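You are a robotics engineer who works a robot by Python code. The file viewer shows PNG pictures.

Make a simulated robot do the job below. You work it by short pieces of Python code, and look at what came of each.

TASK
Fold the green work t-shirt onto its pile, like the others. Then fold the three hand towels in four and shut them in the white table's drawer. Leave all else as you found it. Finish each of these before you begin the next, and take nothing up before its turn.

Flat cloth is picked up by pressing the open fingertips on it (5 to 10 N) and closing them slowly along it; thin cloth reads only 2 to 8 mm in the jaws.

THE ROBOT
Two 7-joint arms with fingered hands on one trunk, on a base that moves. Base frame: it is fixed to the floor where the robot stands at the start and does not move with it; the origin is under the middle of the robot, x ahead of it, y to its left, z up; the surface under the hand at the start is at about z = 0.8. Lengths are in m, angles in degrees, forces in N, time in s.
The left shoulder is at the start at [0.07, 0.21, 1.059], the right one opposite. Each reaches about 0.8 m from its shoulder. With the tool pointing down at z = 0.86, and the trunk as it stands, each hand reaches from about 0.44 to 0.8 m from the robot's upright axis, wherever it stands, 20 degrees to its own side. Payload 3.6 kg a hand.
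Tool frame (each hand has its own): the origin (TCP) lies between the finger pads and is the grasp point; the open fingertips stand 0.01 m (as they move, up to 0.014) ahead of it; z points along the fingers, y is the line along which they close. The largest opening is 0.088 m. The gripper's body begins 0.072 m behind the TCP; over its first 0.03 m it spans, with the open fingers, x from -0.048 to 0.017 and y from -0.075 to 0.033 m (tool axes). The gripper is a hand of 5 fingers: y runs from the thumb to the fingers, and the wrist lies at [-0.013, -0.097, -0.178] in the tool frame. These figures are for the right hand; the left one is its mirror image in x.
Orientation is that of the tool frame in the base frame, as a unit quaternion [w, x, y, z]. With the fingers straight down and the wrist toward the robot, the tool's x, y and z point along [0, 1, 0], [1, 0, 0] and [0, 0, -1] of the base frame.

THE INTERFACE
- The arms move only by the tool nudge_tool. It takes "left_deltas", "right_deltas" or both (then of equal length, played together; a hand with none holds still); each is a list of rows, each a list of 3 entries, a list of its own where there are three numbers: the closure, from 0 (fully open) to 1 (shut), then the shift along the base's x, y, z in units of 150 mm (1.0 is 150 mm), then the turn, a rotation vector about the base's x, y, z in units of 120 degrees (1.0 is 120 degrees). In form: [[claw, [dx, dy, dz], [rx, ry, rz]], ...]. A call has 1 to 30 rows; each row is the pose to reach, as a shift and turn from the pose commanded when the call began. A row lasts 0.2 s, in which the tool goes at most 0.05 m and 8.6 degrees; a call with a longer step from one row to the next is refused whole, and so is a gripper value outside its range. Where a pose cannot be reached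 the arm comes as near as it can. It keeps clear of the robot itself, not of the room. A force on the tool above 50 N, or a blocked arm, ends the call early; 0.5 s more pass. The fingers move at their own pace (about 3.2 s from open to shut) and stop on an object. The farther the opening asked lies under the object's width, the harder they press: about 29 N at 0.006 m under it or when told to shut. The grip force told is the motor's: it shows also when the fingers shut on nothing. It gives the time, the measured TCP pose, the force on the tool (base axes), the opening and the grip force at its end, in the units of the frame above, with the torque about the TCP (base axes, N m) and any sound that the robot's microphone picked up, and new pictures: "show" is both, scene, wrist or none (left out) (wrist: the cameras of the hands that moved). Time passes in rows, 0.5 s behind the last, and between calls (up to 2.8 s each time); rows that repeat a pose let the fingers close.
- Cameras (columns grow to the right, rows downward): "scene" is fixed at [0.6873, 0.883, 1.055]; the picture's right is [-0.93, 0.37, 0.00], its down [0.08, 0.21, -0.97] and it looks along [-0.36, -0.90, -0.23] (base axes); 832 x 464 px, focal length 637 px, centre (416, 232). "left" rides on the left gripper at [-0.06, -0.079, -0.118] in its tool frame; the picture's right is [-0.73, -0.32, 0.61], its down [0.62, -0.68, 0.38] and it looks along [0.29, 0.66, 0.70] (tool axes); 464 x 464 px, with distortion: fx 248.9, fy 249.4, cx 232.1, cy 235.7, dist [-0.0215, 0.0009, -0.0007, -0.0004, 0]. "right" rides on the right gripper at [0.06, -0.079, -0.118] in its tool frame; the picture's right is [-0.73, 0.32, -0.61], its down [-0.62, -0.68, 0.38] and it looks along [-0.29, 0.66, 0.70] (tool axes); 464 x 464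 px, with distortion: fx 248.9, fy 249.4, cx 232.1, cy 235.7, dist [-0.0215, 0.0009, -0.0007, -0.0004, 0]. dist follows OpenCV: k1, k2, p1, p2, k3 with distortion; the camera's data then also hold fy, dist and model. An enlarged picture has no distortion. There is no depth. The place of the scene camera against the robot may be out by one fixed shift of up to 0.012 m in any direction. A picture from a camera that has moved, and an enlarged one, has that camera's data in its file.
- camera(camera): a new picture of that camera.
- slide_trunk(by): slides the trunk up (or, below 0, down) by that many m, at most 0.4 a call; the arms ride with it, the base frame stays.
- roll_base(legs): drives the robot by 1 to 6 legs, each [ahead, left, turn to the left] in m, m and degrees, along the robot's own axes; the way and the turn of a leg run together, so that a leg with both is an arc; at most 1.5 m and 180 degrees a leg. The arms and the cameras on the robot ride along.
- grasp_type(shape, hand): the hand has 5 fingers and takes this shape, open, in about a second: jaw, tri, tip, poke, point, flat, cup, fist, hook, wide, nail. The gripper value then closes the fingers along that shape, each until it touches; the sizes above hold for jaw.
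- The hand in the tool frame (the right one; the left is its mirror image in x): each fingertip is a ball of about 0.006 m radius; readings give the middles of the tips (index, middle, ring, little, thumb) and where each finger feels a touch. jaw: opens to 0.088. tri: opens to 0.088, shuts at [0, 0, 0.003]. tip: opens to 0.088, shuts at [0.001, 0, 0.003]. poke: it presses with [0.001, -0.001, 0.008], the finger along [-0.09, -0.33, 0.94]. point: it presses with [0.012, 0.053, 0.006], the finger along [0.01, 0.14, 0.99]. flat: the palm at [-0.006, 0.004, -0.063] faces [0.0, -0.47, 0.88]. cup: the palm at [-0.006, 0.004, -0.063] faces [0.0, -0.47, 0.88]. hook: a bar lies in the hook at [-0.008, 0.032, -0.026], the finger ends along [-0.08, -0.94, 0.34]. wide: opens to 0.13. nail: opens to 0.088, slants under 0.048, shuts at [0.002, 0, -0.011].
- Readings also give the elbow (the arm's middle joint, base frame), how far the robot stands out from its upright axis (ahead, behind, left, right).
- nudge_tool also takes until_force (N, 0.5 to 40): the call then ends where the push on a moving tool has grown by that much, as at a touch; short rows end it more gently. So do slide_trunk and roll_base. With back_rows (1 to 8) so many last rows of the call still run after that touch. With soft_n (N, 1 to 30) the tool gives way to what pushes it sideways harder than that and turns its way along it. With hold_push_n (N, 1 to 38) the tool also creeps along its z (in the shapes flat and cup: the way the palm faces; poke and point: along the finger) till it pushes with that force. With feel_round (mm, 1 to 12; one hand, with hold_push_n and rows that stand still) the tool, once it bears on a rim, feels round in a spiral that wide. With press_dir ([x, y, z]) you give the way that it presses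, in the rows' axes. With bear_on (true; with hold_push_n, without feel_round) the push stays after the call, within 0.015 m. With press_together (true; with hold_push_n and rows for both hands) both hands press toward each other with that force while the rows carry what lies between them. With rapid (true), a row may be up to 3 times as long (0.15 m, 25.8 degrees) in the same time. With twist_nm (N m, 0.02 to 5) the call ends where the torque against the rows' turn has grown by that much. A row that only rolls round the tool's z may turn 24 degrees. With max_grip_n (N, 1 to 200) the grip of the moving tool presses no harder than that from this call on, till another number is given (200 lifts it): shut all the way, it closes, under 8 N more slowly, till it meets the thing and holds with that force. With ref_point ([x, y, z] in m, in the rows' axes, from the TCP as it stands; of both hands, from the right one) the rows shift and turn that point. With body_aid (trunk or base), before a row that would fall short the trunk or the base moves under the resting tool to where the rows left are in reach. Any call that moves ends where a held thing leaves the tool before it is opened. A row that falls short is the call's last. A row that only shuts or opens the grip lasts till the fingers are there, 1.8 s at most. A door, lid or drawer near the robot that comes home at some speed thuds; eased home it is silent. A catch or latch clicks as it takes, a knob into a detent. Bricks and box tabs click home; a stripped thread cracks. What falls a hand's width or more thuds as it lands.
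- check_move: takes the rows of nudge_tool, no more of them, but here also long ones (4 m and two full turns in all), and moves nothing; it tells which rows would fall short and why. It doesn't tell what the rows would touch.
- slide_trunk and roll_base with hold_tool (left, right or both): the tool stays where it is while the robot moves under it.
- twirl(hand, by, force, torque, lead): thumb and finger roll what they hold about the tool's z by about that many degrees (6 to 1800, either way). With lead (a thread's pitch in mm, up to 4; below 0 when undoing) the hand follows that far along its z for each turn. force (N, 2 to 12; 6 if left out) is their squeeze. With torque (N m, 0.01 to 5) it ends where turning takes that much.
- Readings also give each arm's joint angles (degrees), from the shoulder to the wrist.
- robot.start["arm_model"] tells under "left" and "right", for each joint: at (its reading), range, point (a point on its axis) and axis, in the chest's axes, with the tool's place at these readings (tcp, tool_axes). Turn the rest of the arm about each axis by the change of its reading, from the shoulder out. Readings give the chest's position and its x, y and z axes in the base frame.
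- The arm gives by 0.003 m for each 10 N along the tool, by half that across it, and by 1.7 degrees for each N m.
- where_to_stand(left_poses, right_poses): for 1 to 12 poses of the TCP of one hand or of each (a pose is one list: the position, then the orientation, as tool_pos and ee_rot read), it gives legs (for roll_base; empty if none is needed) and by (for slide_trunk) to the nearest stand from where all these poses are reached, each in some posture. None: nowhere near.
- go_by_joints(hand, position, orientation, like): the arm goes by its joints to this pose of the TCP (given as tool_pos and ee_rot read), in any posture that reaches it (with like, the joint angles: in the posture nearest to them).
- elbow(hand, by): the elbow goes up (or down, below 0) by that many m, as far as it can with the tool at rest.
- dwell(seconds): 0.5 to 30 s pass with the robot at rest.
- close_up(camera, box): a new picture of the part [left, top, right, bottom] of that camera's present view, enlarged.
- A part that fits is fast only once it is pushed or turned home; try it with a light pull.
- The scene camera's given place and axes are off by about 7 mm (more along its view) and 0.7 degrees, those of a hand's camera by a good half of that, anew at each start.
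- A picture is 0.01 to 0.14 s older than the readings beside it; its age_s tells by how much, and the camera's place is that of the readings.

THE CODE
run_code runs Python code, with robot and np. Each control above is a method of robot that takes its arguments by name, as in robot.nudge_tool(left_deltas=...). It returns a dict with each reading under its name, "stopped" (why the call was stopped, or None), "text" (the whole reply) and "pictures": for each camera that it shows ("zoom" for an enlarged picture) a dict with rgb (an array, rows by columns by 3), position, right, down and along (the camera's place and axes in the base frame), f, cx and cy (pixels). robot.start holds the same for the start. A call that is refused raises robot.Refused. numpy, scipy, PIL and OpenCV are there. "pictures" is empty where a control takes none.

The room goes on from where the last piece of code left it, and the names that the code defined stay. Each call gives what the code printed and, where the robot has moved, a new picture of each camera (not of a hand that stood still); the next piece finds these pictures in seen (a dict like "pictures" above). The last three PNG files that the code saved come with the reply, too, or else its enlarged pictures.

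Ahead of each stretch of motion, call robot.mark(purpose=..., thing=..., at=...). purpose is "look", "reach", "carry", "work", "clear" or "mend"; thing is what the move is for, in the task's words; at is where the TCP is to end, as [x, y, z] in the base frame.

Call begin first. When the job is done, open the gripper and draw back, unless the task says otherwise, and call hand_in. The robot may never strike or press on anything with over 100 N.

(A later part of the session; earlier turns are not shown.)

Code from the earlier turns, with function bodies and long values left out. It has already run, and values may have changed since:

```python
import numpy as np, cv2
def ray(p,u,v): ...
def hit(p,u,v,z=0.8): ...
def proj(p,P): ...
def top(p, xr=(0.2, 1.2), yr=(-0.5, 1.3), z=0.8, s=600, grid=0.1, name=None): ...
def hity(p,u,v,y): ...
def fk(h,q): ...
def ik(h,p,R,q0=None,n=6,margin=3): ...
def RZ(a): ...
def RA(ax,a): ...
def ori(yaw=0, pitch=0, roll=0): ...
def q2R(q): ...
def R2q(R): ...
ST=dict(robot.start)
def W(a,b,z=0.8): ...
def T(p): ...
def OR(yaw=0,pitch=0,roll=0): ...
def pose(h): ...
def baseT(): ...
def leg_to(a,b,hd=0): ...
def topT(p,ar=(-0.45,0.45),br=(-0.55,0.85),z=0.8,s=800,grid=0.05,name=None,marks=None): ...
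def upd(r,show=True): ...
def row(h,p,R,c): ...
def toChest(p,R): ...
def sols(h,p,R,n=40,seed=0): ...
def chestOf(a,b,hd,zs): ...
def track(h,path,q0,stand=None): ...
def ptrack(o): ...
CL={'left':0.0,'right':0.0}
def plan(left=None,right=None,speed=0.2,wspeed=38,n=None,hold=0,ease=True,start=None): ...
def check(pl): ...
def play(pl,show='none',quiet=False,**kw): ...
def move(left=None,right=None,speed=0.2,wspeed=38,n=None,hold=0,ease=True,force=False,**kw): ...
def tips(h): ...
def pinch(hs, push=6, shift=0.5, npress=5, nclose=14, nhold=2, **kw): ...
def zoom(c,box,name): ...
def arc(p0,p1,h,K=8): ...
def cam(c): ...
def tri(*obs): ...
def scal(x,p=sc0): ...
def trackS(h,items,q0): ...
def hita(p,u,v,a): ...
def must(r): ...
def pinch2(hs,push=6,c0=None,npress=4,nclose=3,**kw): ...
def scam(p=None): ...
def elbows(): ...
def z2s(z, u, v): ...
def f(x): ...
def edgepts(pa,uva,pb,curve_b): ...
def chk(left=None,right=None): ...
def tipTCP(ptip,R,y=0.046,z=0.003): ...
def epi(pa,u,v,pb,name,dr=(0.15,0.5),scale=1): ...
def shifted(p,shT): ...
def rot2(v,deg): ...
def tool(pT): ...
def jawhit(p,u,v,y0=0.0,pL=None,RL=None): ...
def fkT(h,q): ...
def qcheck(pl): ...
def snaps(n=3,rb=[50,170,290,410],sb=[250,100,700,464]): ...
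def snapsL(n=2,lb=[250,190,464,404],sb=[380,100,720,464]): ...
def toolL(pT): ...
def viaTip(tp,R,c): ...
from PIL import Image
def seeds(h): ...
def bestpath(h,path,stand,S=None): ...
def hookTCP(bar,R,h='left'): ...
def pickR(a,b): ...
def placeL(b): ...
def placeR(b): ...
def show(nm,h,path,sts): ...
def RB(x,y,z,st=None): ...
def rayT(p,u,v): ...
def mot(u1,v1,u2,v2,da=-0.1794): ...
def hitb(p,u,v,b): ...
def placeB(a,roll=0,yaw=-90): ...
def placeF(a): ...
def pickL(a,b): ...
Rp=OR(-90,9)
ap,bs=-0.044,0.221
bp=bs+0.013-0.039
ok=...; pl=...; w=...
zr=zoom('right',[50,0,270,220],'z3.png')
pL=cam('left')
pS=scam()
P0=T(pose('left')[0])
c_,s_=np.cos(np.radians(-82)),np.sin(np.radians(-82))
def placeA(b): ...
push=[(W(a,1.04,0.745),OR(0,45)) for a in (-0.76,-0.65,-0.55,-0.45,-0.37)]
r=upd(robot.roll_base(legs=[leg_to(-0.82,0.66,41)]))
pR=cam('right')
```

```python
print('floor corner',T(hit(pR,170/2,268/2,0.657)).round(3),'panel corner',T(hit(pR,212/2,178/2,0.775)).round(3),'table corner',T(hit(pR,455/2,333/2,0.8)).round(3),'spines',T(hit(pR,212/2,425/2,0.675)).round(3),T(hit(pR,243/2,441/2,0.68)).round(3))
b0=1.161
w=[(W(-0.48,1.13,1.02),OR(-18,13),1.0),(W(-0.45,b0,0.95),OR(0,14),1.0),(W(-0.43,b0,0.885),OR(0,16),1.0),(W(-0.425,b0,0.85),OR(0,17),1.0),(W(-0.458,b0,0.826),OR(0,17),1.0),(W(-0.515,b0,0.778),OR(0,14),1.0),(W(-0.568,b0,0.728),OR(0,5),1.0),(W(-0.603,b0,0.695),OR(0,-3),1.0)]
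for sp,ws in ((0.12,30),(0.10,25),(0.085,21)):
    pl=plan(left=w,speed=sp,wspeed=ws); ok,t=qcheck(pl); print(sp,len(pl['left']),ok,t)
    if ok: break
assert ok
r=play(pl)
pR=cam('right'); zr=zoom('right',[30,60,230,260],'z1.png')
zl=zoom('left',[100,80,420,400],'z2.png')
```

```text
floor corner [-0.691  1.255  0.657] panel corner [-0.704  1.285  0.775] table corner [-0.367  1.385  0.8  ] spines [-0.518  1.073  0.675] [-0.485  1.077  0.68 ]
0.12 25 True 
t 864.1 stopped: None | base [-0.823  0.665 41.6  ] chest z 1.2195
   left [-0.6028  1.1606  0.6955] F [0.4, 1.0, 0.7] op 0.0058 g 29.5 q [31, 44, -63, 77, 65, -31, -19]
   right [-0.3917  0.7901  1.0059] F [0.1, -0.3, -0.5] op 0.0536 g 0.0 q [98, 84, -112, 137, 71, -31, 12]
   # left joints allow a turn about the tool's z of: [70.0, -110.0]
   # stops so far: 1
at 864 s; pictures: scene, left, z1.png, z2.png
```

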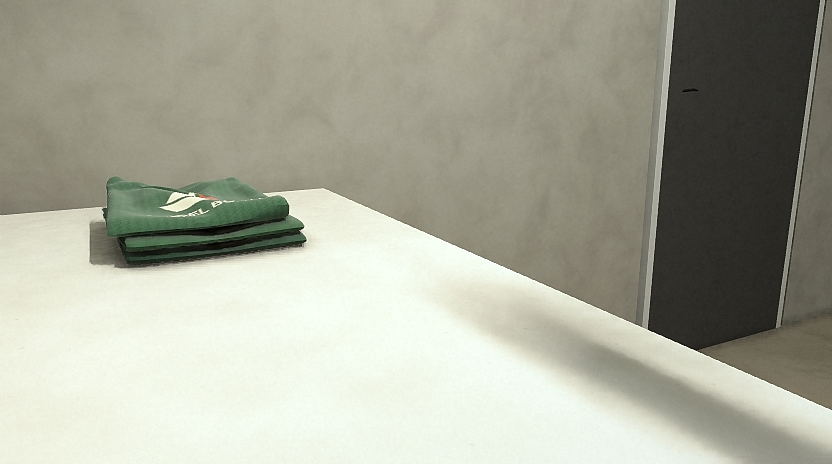

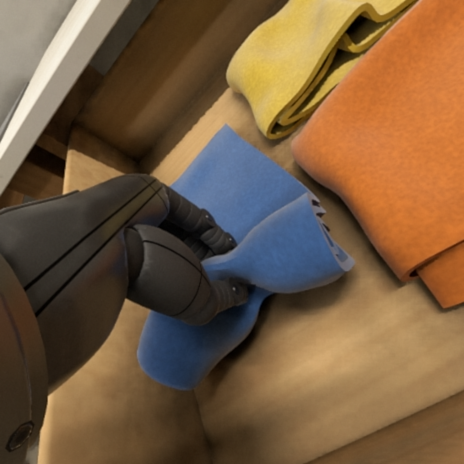

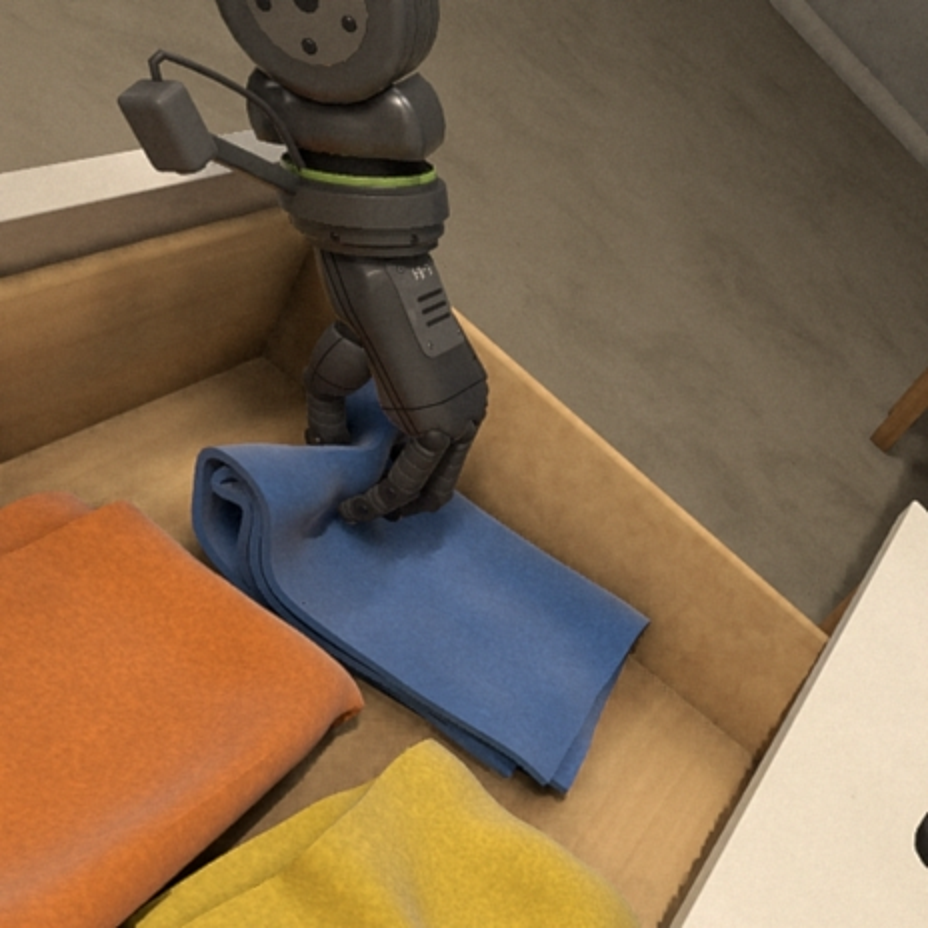

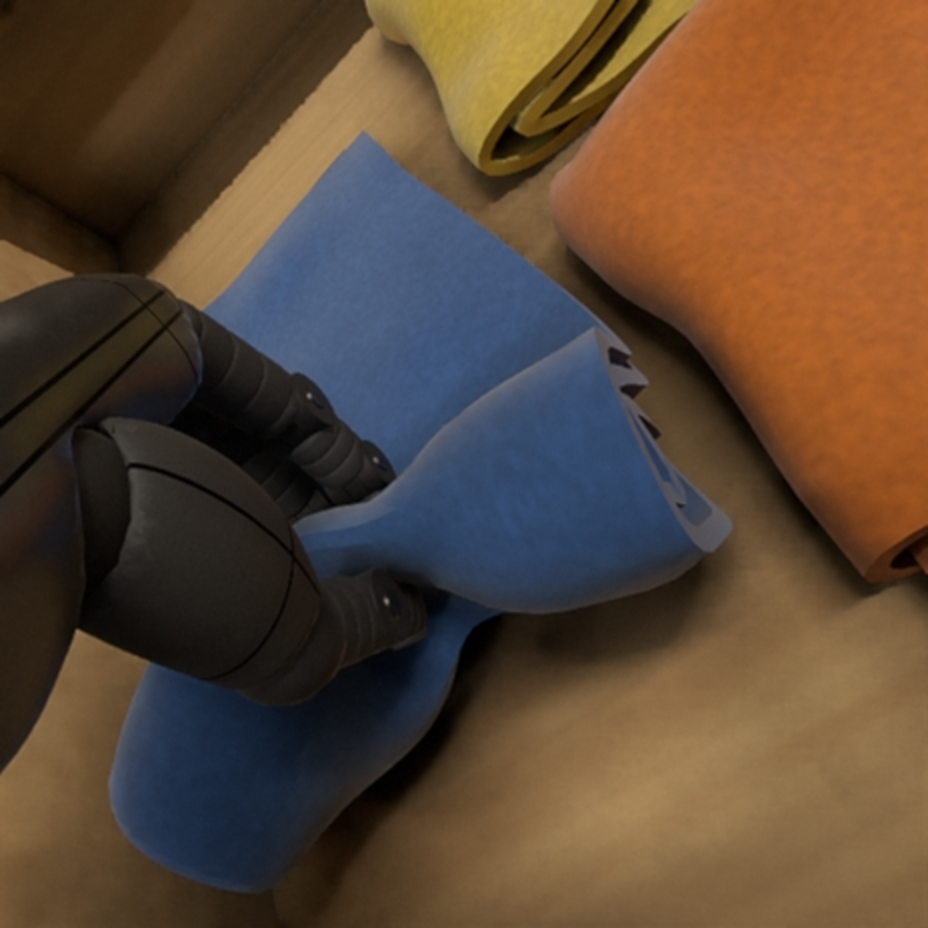

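```python
robot.mark(purpose='clear',thing='folded blue hand towel in the drawer',at=[float(x) for x in W(-0.66,1.12,0.88)])
w1=[(W(-0.607,b0,0.684),OR(0,-3),1.0),(W(-0.607,b0,0.680),OR(0,-2),0.1)]
pl1=plan(left=w1,speed=0.05,ease=False)
CLs=CL['left']; CL['left']=0.1
w3=[(W(-0.612,b0,0.715),OR(0,-2),0.05),(W(-0.618,b0-0.005,0.80),OR(-2,2),0.1),(W(-0.66,1.12,0.885),OR(-8,14),0.3)]
pl3=plan(left=w3,speed=0.14,start={'left':w1[-1][:2]}); CL['left']=CLs
pl={'left':pl1['left']+pl3['left']}
ok,t=qcheck(pl); print([len(x['left']) for x in (pl1,pl3)],ok,t); assert ok
r=play(pl)
pL=cam('left'); pR=cam('right'); topT(pR,ar=(-0.72,-0.28),br=(0.8,1.28),z=0.672,s=1800,name='t1.png'); zr=zoom('right',[0,100,230,330],'z1.png'); zl=zoom('left',[164,164,464,464],'z2.png')
```

```text
[13, 10] True 
t 869.5 stopped: None | base [-0.823  0.665 41.6  ] chest z 1.2198
   left [-0.6603  1.1202  0.8843] F [-0.1, 0.2, 0.2] op 0.0592 g 0.0 q [26, 77, -56, 119, 80, -21, -20]
   right [-0.3918  0.7905  1.0059] F [-0.3, 0.0, -0.6] op 0.0536 g 0.0 q [98, 83, -112, 136, 71, -31, 12]
   # left joints allow a turn about the tool's z of: [0.0, 0.0]
   # stops so far: 1
at 869 s; pictures: scene, left, t1.png, z1.png, z2.png
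```

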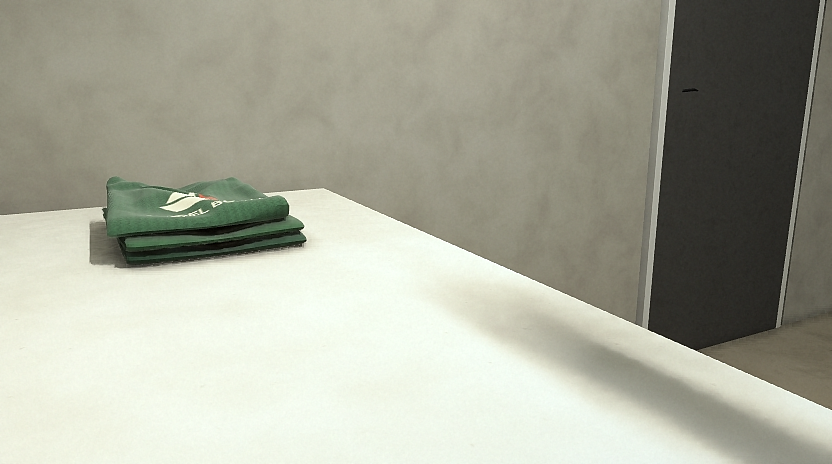

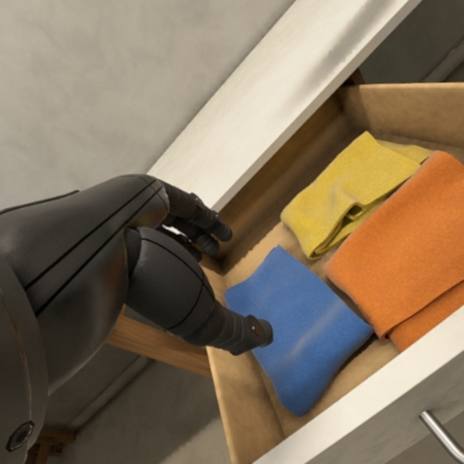

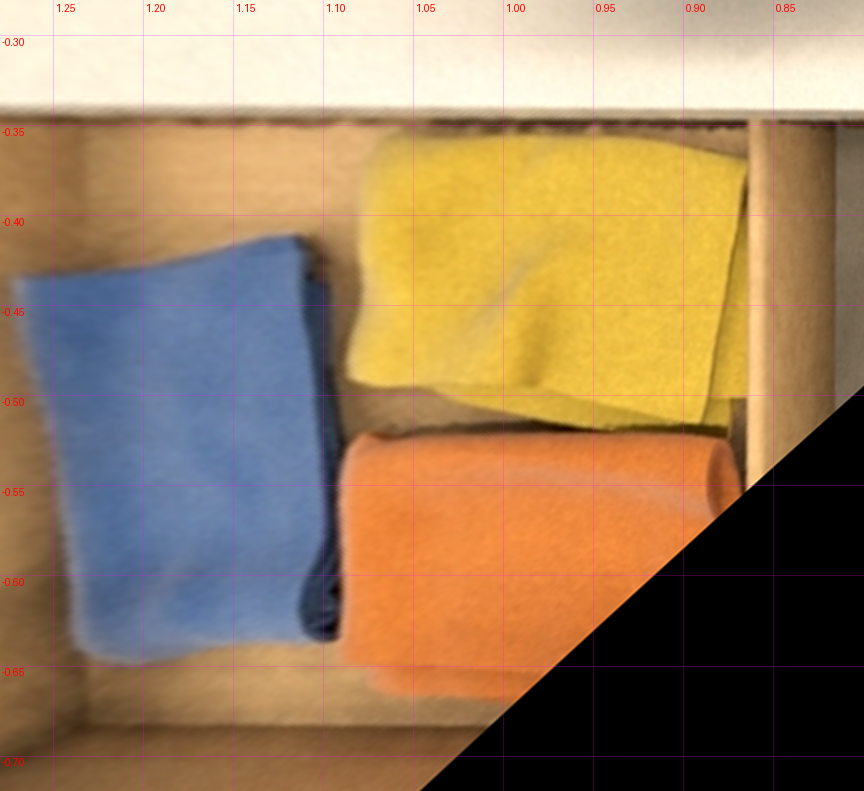

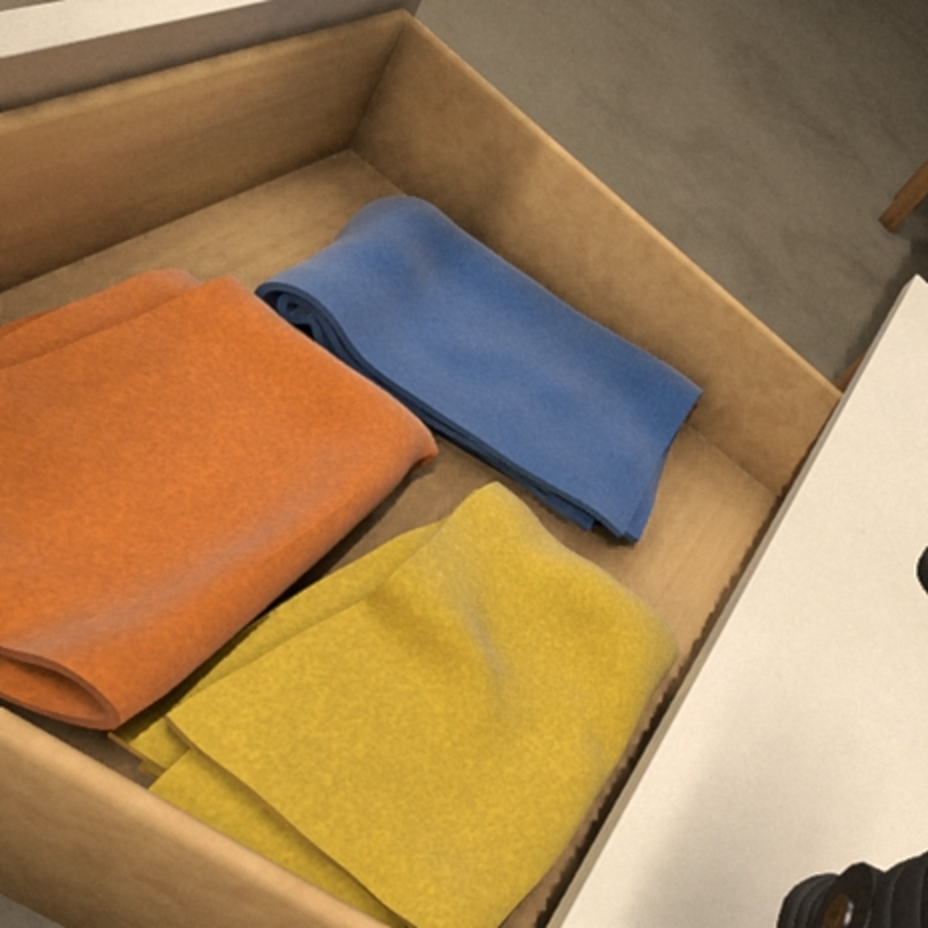

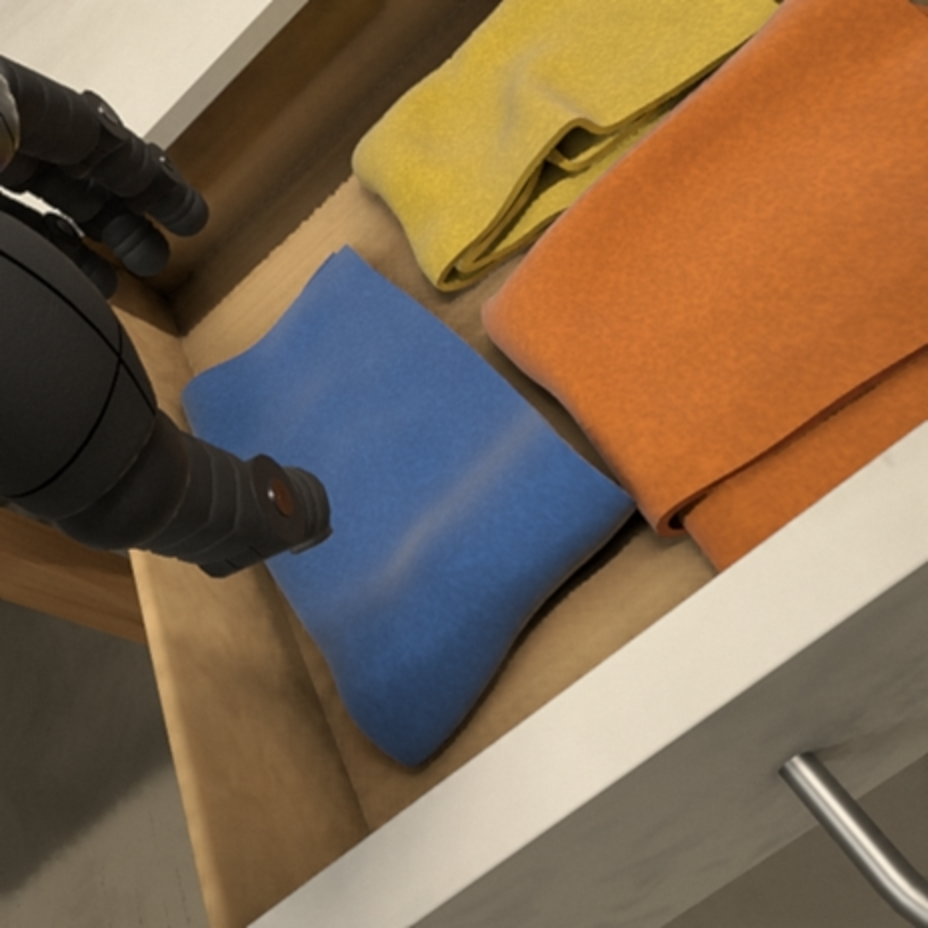

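```python
bq=0.905; Rq=OR(0,42)
wa=[(W(-0.745,1.02,0.865),OR(-8,22),0.5),(W(-0.785,0.925,0.785),OR(-4,34),0.75),(W(-0.768,bq,0.712),Rq,0.85),(W(-0.738,bq,0.703),Rq,0.85)]
wb=[(W(-0.405,bq,0.703),Rq,0.85)]
print(chk(left=[(p,R) for p,R,c in wa+wb]+[(W(-0.368,bq,0.703),Rq)]))
for sp,ws in ((0.14,30),(0.11,25)):
    pl=plan(left=wa,speed=sp,wspeed=ws); print(len(pl['left']),qcheck(pl))
o=track('left',[(p,R) for p,R,c in wa]+[(W(a,bq,0.703),Rq) for a in (-0.68,-0.62,-0.56,-0.5,-0.44,-0.37)],ST['left_joint angles']); ptrack(o)
```

```text
['every row is in reach']
16 (True, '')
20 (True, '')
     [ 10  90 -70 133  92  13 -44] margin 11 err 0.0 0.0
     [ -7  73 -79 119  69  41 -43] margin 25 err 0.0 0.0
     [-11  54 -75  95  54  50 -32] margin 31 err 0.0 0.0
     [-11  50 -72  93  53  46 -31] margin 35 err 0.0 0.0
     [ -7  44 -69  93  56  38 -33] margin 43 err 0.0 0.0
     [ -3  38 -67  90  59  31 -36] margin 50 err 0.0 0.0
     [  2  30 -65  85  60  25 -37] margin 53 err 0.0 0.0
     [  8  22 -64  78  61  22 -37] margin 45 err 0.0 0.0
     [ 15  14 -66  67  62  21 -35] margin 37 err 0.0 0.0
     [ 27   2 -75  47  63  25 -26] margin 25 err 0.0 0.0
at 869 s; pictures: scene
```

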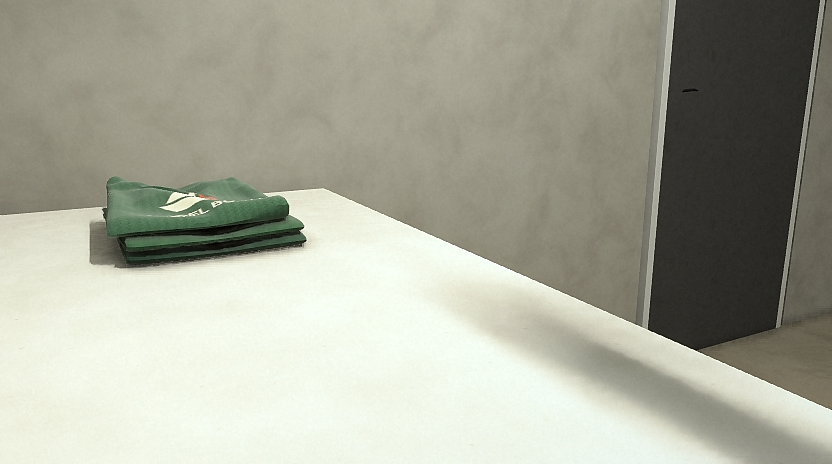

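```python
wa[-1]=(W(-0.745,bq,0.703),Rq,0.85)
robot.mark(purpose='reach',thing="the white table's drawer front",at=[float(x) for x in wa[-1][0]])
pl=plan(left=wa,speed=0.13,wspeed=28); ok,t=qcheck(pl); print(len(pl['left']),ok,t); assert ok
r=play(pl); print(elbows(), tips('left').round(3))
plb=plan(left=wb,speed=0.085); print(len(plb['left']),qcheck(plb))
```

```text
17 True 
t 873.7 stopped: None | base [-0.823  0.665 41.6  ] chest z 1.2189
   left [-0.7453  0.9045  0.7039] F [-1.5, -0.8, 1.2] op 0.0139 g 0.1 q [-40, 30, -22, 94, -11, 35, 15]
   right [-0.3917  0.7897  1.006 ] F [-0.1, 0.0, -0.6] op 0.0536 g 0.1 q [96, 83, -110, 136, 72, -31, 11]
   # left_touch: [-, [0.0092, 0.0303, 0.0004], -, -, -]
   # left joints allow a turn about the tool's z of: [170.0, -80.0]
   # stops so far: 1
{'left': [-1.12, 0.87, 0.99], 'right': [-0.39, 0.37, 1.22]} [[-0.734  0.9    0.711]
 [-0.735  0.913  0.709]
 [-0.736  0.927  0.712]
 [-0.74   0.941  0.721]
 [-0.753  0.904  0.694]]
24 (True, '')
at 874 s; pictures: scene, left
```

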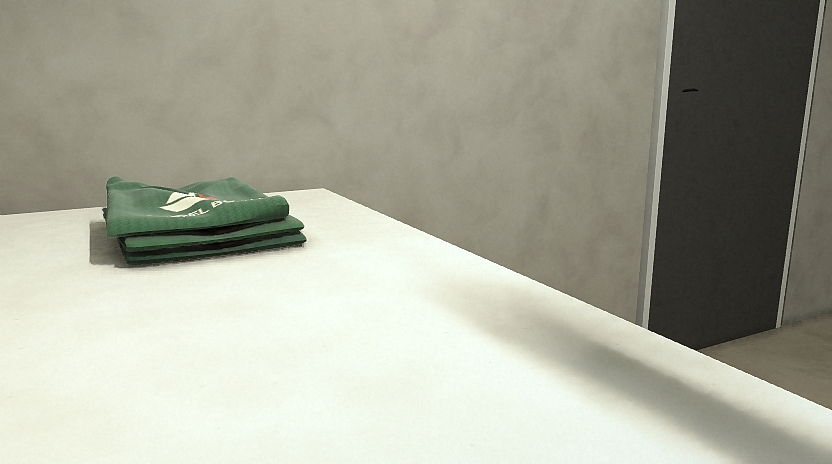

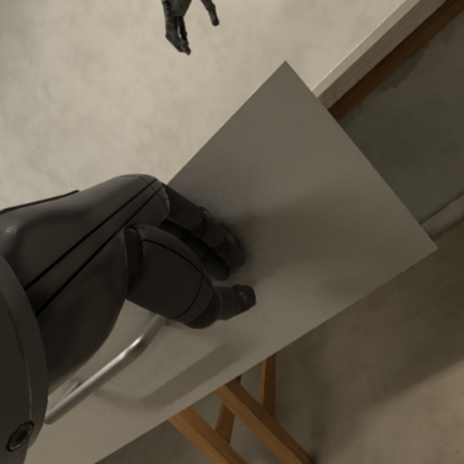

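```python
robot.mark(purpose='work',thing="the white table's drawer, push it shut",at=[float(x) for x in W(-0.382,bq,0.703)])
plb=plan(left=[(W(-0.412,bq,0.703),Rq,0.85)],speed=0.085); assert qcheck(plb)[0]
r=play(plb)
if not r['stopped']:
    plc=plan(left=[(W(-0.366,bq,0.703),Rq,0.85)],speed=0.022,ease=False); ok,t=qcheck(plc); print(ok,t); assert ok
    r=play(plc,until_force=12)
print(tips('left').round(3))
pR=cam('right'); Image.fromarray(pR['rgb']).resize((928,928)).save('r.png')
```

```text
t 878.9 stopped: None | base [-0.823  0.665 41.6  ] chest z 1.2189
   left [-0.415  0.904  0.702] F [-10.4, -5.0, 0.6] op 0.0134 g 0.1 q [6, 0, -38, 61, -15, 15, 18]
   right [-0.392   0.7892  1.0062] F [-0.1, 0.0, -0.6] op 0.0536 g 0.1 q [96, 83, -110, 136, 72, -31, 11]
   # left_touch: [-, [0.0088, 0.0293, -0.0005], -, -, -]
   # left joints allow a turn about the tool's z of: [280.0, -10.0]
   # stops so far: 1
True 
t 881.7 stopped: stopped in row 11 (left hand): the force on the tool changed by as much as was asked; the commanded pose now lies on the row's line, as far along as the tool got | base [-0.823  0.665 41.5  ] chest z 1.2198
   left [-0.3837  0.9046  0.7028] F [-13.8, -5.0, 0.4] op 0.0131 g 0.1 q [13, -3, -42, 52, -1, 16, 7]
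   right [-0.3922  0.7893  1.0063] F [0.0, -0.3, -0.4] op 0.0536 g 0.0 q [96, 83, -110, 136, 71, -31, 11]
   # left_touch: [-, [0.0097, 0.0277, -0.0004], -, -, -]
   # left joints allow a turn about the tool's z of: [180.0, -10.0]
   # heard: thud
   # stops so far: 1
   # stopped in row 11 (left hand): the force on the tool changed by as much as was asked; the commanded pose now lies on the row's line, as far along as the tool got
[[-0.373  0.9    0.71 ]
 [-0.373  0.913  0.708]
 [-0.374  0.927  0.712]
 [-0.379  0.941  0.72 ]
 [-0.392  0.904  0.693]]
at 882 s; pictures: scene, left, r.png
```

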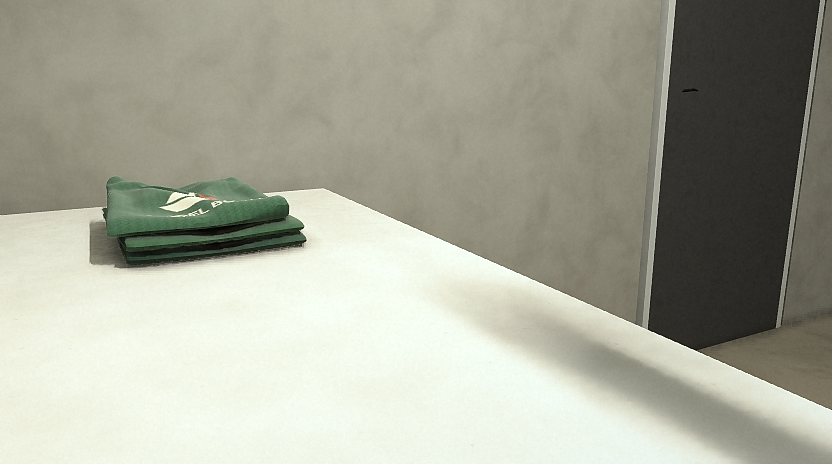

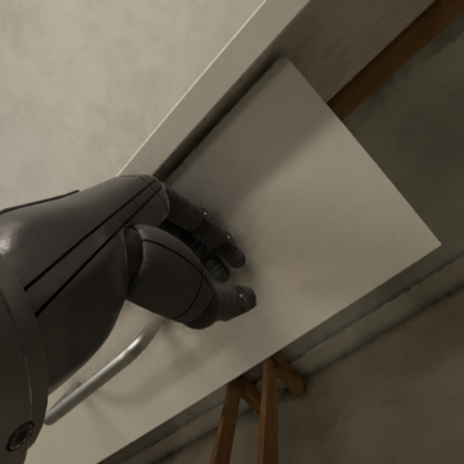

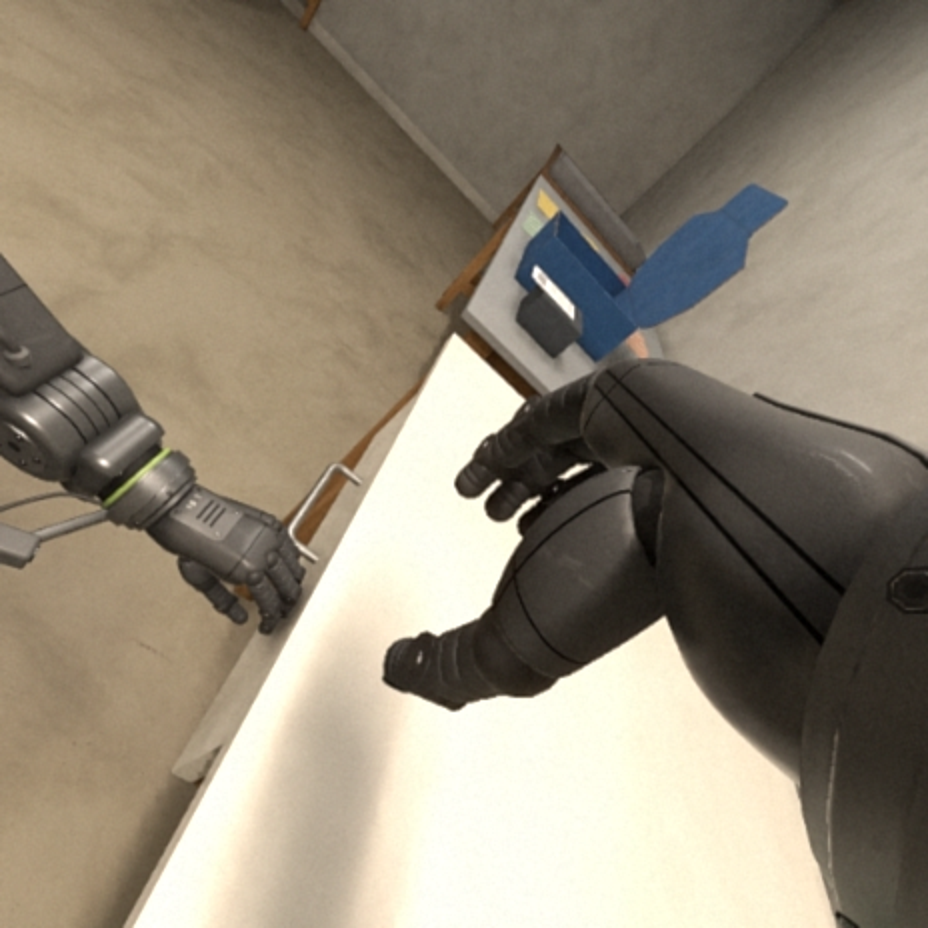

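```python
w=[(W(-0.44,bq,0.706),Rq,0.7),(W(-0.54,0.93,0.76),OR(0,45),0.2),(W(-0.57,0.96,0.80),OR(0,45),0.0)]
robot.mark(purpose='clear',thing="the white table's drawer",at=[float(x) for x in w[-1][0]])
pl=plan(left=w,speed=0.12,hold=2); ok,t=qcheck(pl); print(len(pl['left']),ok,t); assert ok
r=play(pl)
pL=cam('left'); pR=cam('right')
Image.fromarray(np.hstack([pL['rgb'],pR['rgb']])).resize((1856,928)).save('both.png')
zr=zoom('right',[120,215,200,295],'z1.png')
zoom('scene',[80,150,330,290],'z3.png')
```

```text
15 True 
t 884.7 stopped: None | base [-0.823  0.665 41.6  ] chest z 1.2198
   left [-0.566   0.9608  0.7999] F [-0.9, -0.9, -0.4] op 0.0823 g 0.1 q [-12, 33, -36, 107, 4, 5, 14]
   right [-0.3915  0.7898  1.0059] F [-0.4, -0.3, -0.5] op 0.0536 g 0.0 q [96, 83, -110, 136, 71, -31, 11]
   # left joints allow a turn about the tool's z of: [130.0, -50.0]
   # stops so far: 1
at 885 s; pictures: scene, left, both.png, z1.png, z3.png
```

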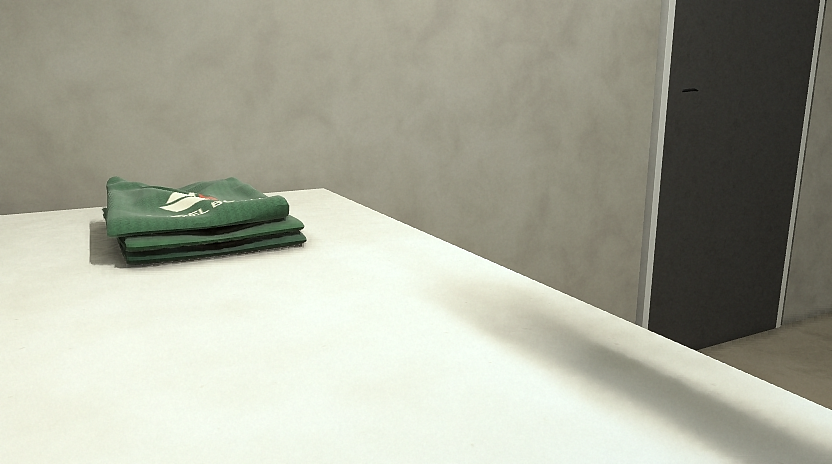

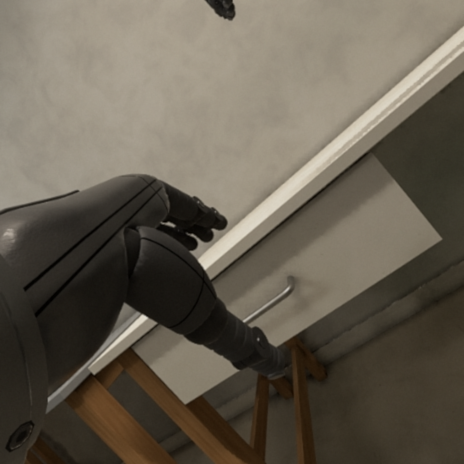

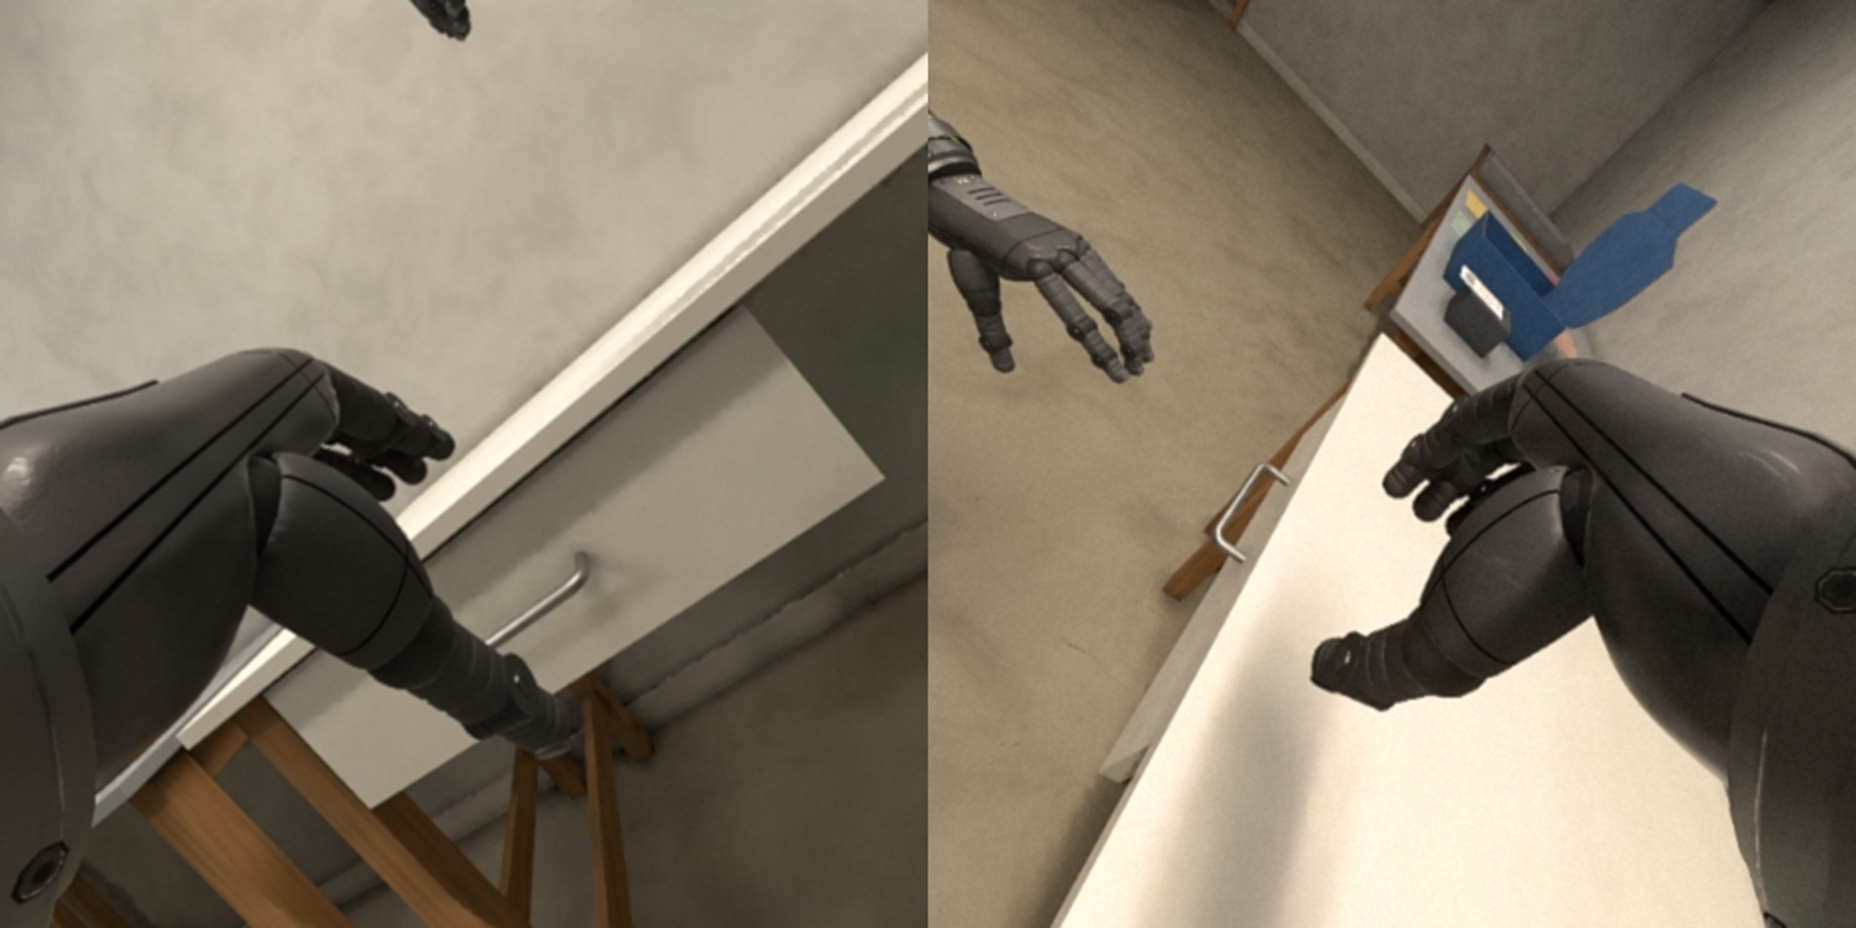

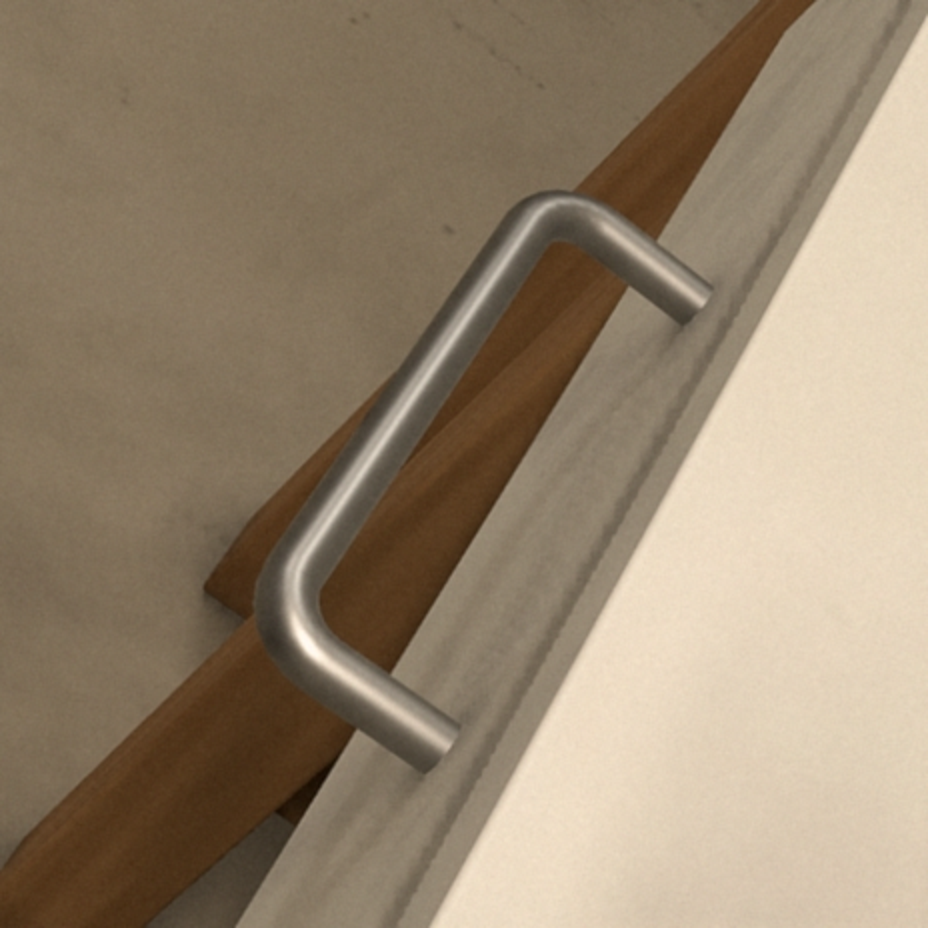

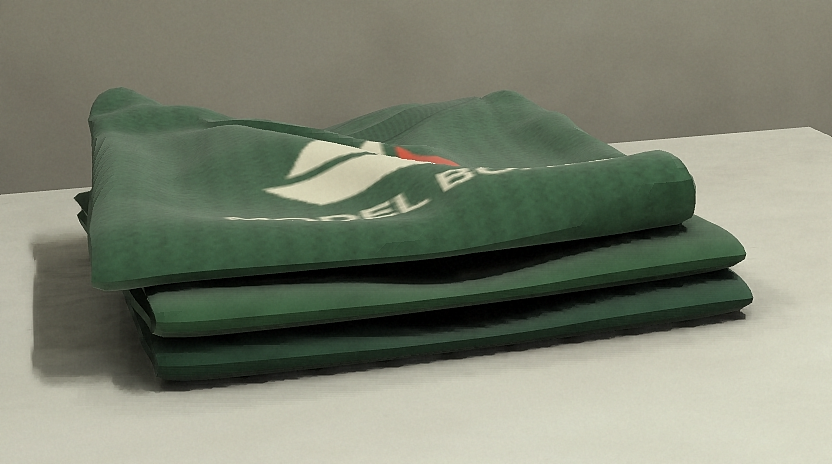

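```python
print('right foot (was a=-0.3619)',tri((pL,580/2,557/2),(zr,443/2,748/2)))
print('right bend (was a=-0.3962)',tri((pL,582/2,577/2),(zr,285/2,630/2)))
print('left foot',T(hit(zr,697/2,305/2,0.7127)).round(4))
print('front lower right',tri((pL,884/2,478/2),(pR,(1100-928)/2,772/2)))
```

```text
right foot (was a=-0.3619) (array([-0.3621,  0.9815,  0.713 ]), [0.1, 0.3])
right bend (was a=-0.3962) (array([-0.394 ,  0.9823,  0.7126]), [0.6, 2.5])
left foot [-0.3613  1.1013  0.7127]
front lower right (array([-0.3628,  0.802 ,  0.6408]), [1.2, 1.0])
at 885 s; pictures: none, as the robot has not moved
```

```python
p,R=pose('right'); P=T(p)
w=[(W(P[0]-0.06,P[1]+0.01,P[2]-0.02),R,0.0)]
pl=plan(right=w,speed=0.08,hold=2); ok,t=qcheck(pl); print(len(pl['right']),ok,t)
if not ok:
    pl=plan(right=[(p,R,0.0)],hold=2,ease=False)
robot.mark(purpose='clear',thing='the white table',at=[float(x) for x in pl['right'][-1][0]])
r=play(pl)
```

```text
8 False CHECK: ['right hand would fall short: row 5, 6, 7, 8 (row 5: joint 4 at its end (1 is at the shoulder); short 
t 887.3 stopped: None | base [-0.823  0.665 41.6  ] chest z 1.2198
   left [-0.5658  0.9607  0.7998] F [-1.3, -0.5, 0.1] op 0.0821 g 0.1 q [-12, 33, -36, 107, 4, 5, 14]
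   right [-0.3915  0.7898  1.0059] F [-0.2, -0.4, -0.7] op 0.0853 g 0.1 q [96, 83, -110, 136, 71, -31, 11]
   # right joints allow a turn about the tool's z of: [20.0, 0.0]
   # stops so far: 1
at 887 s; pictures: scene, right
```

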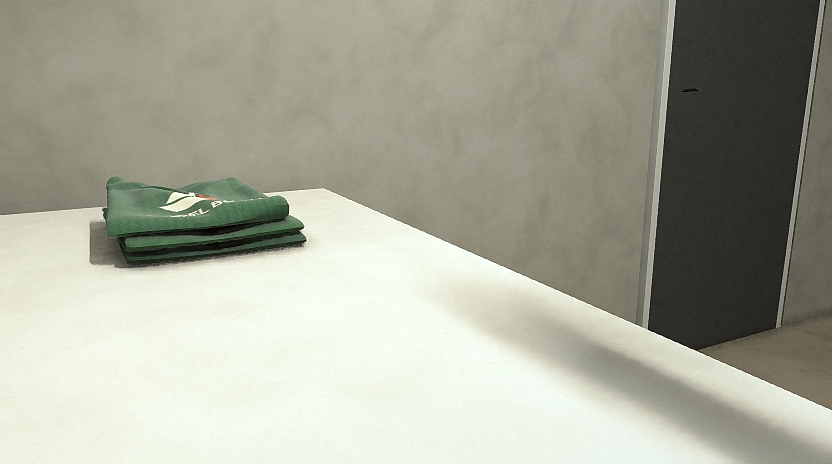

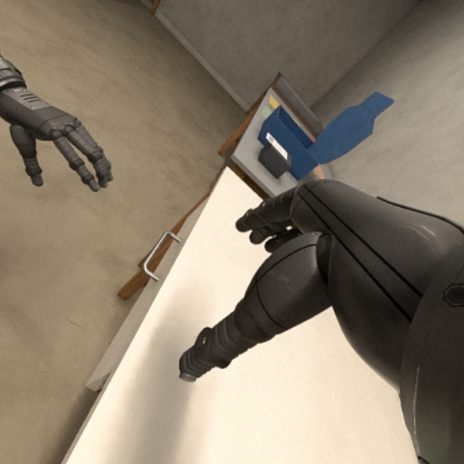

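Request:
hand_in()

```text
Handed in.
```

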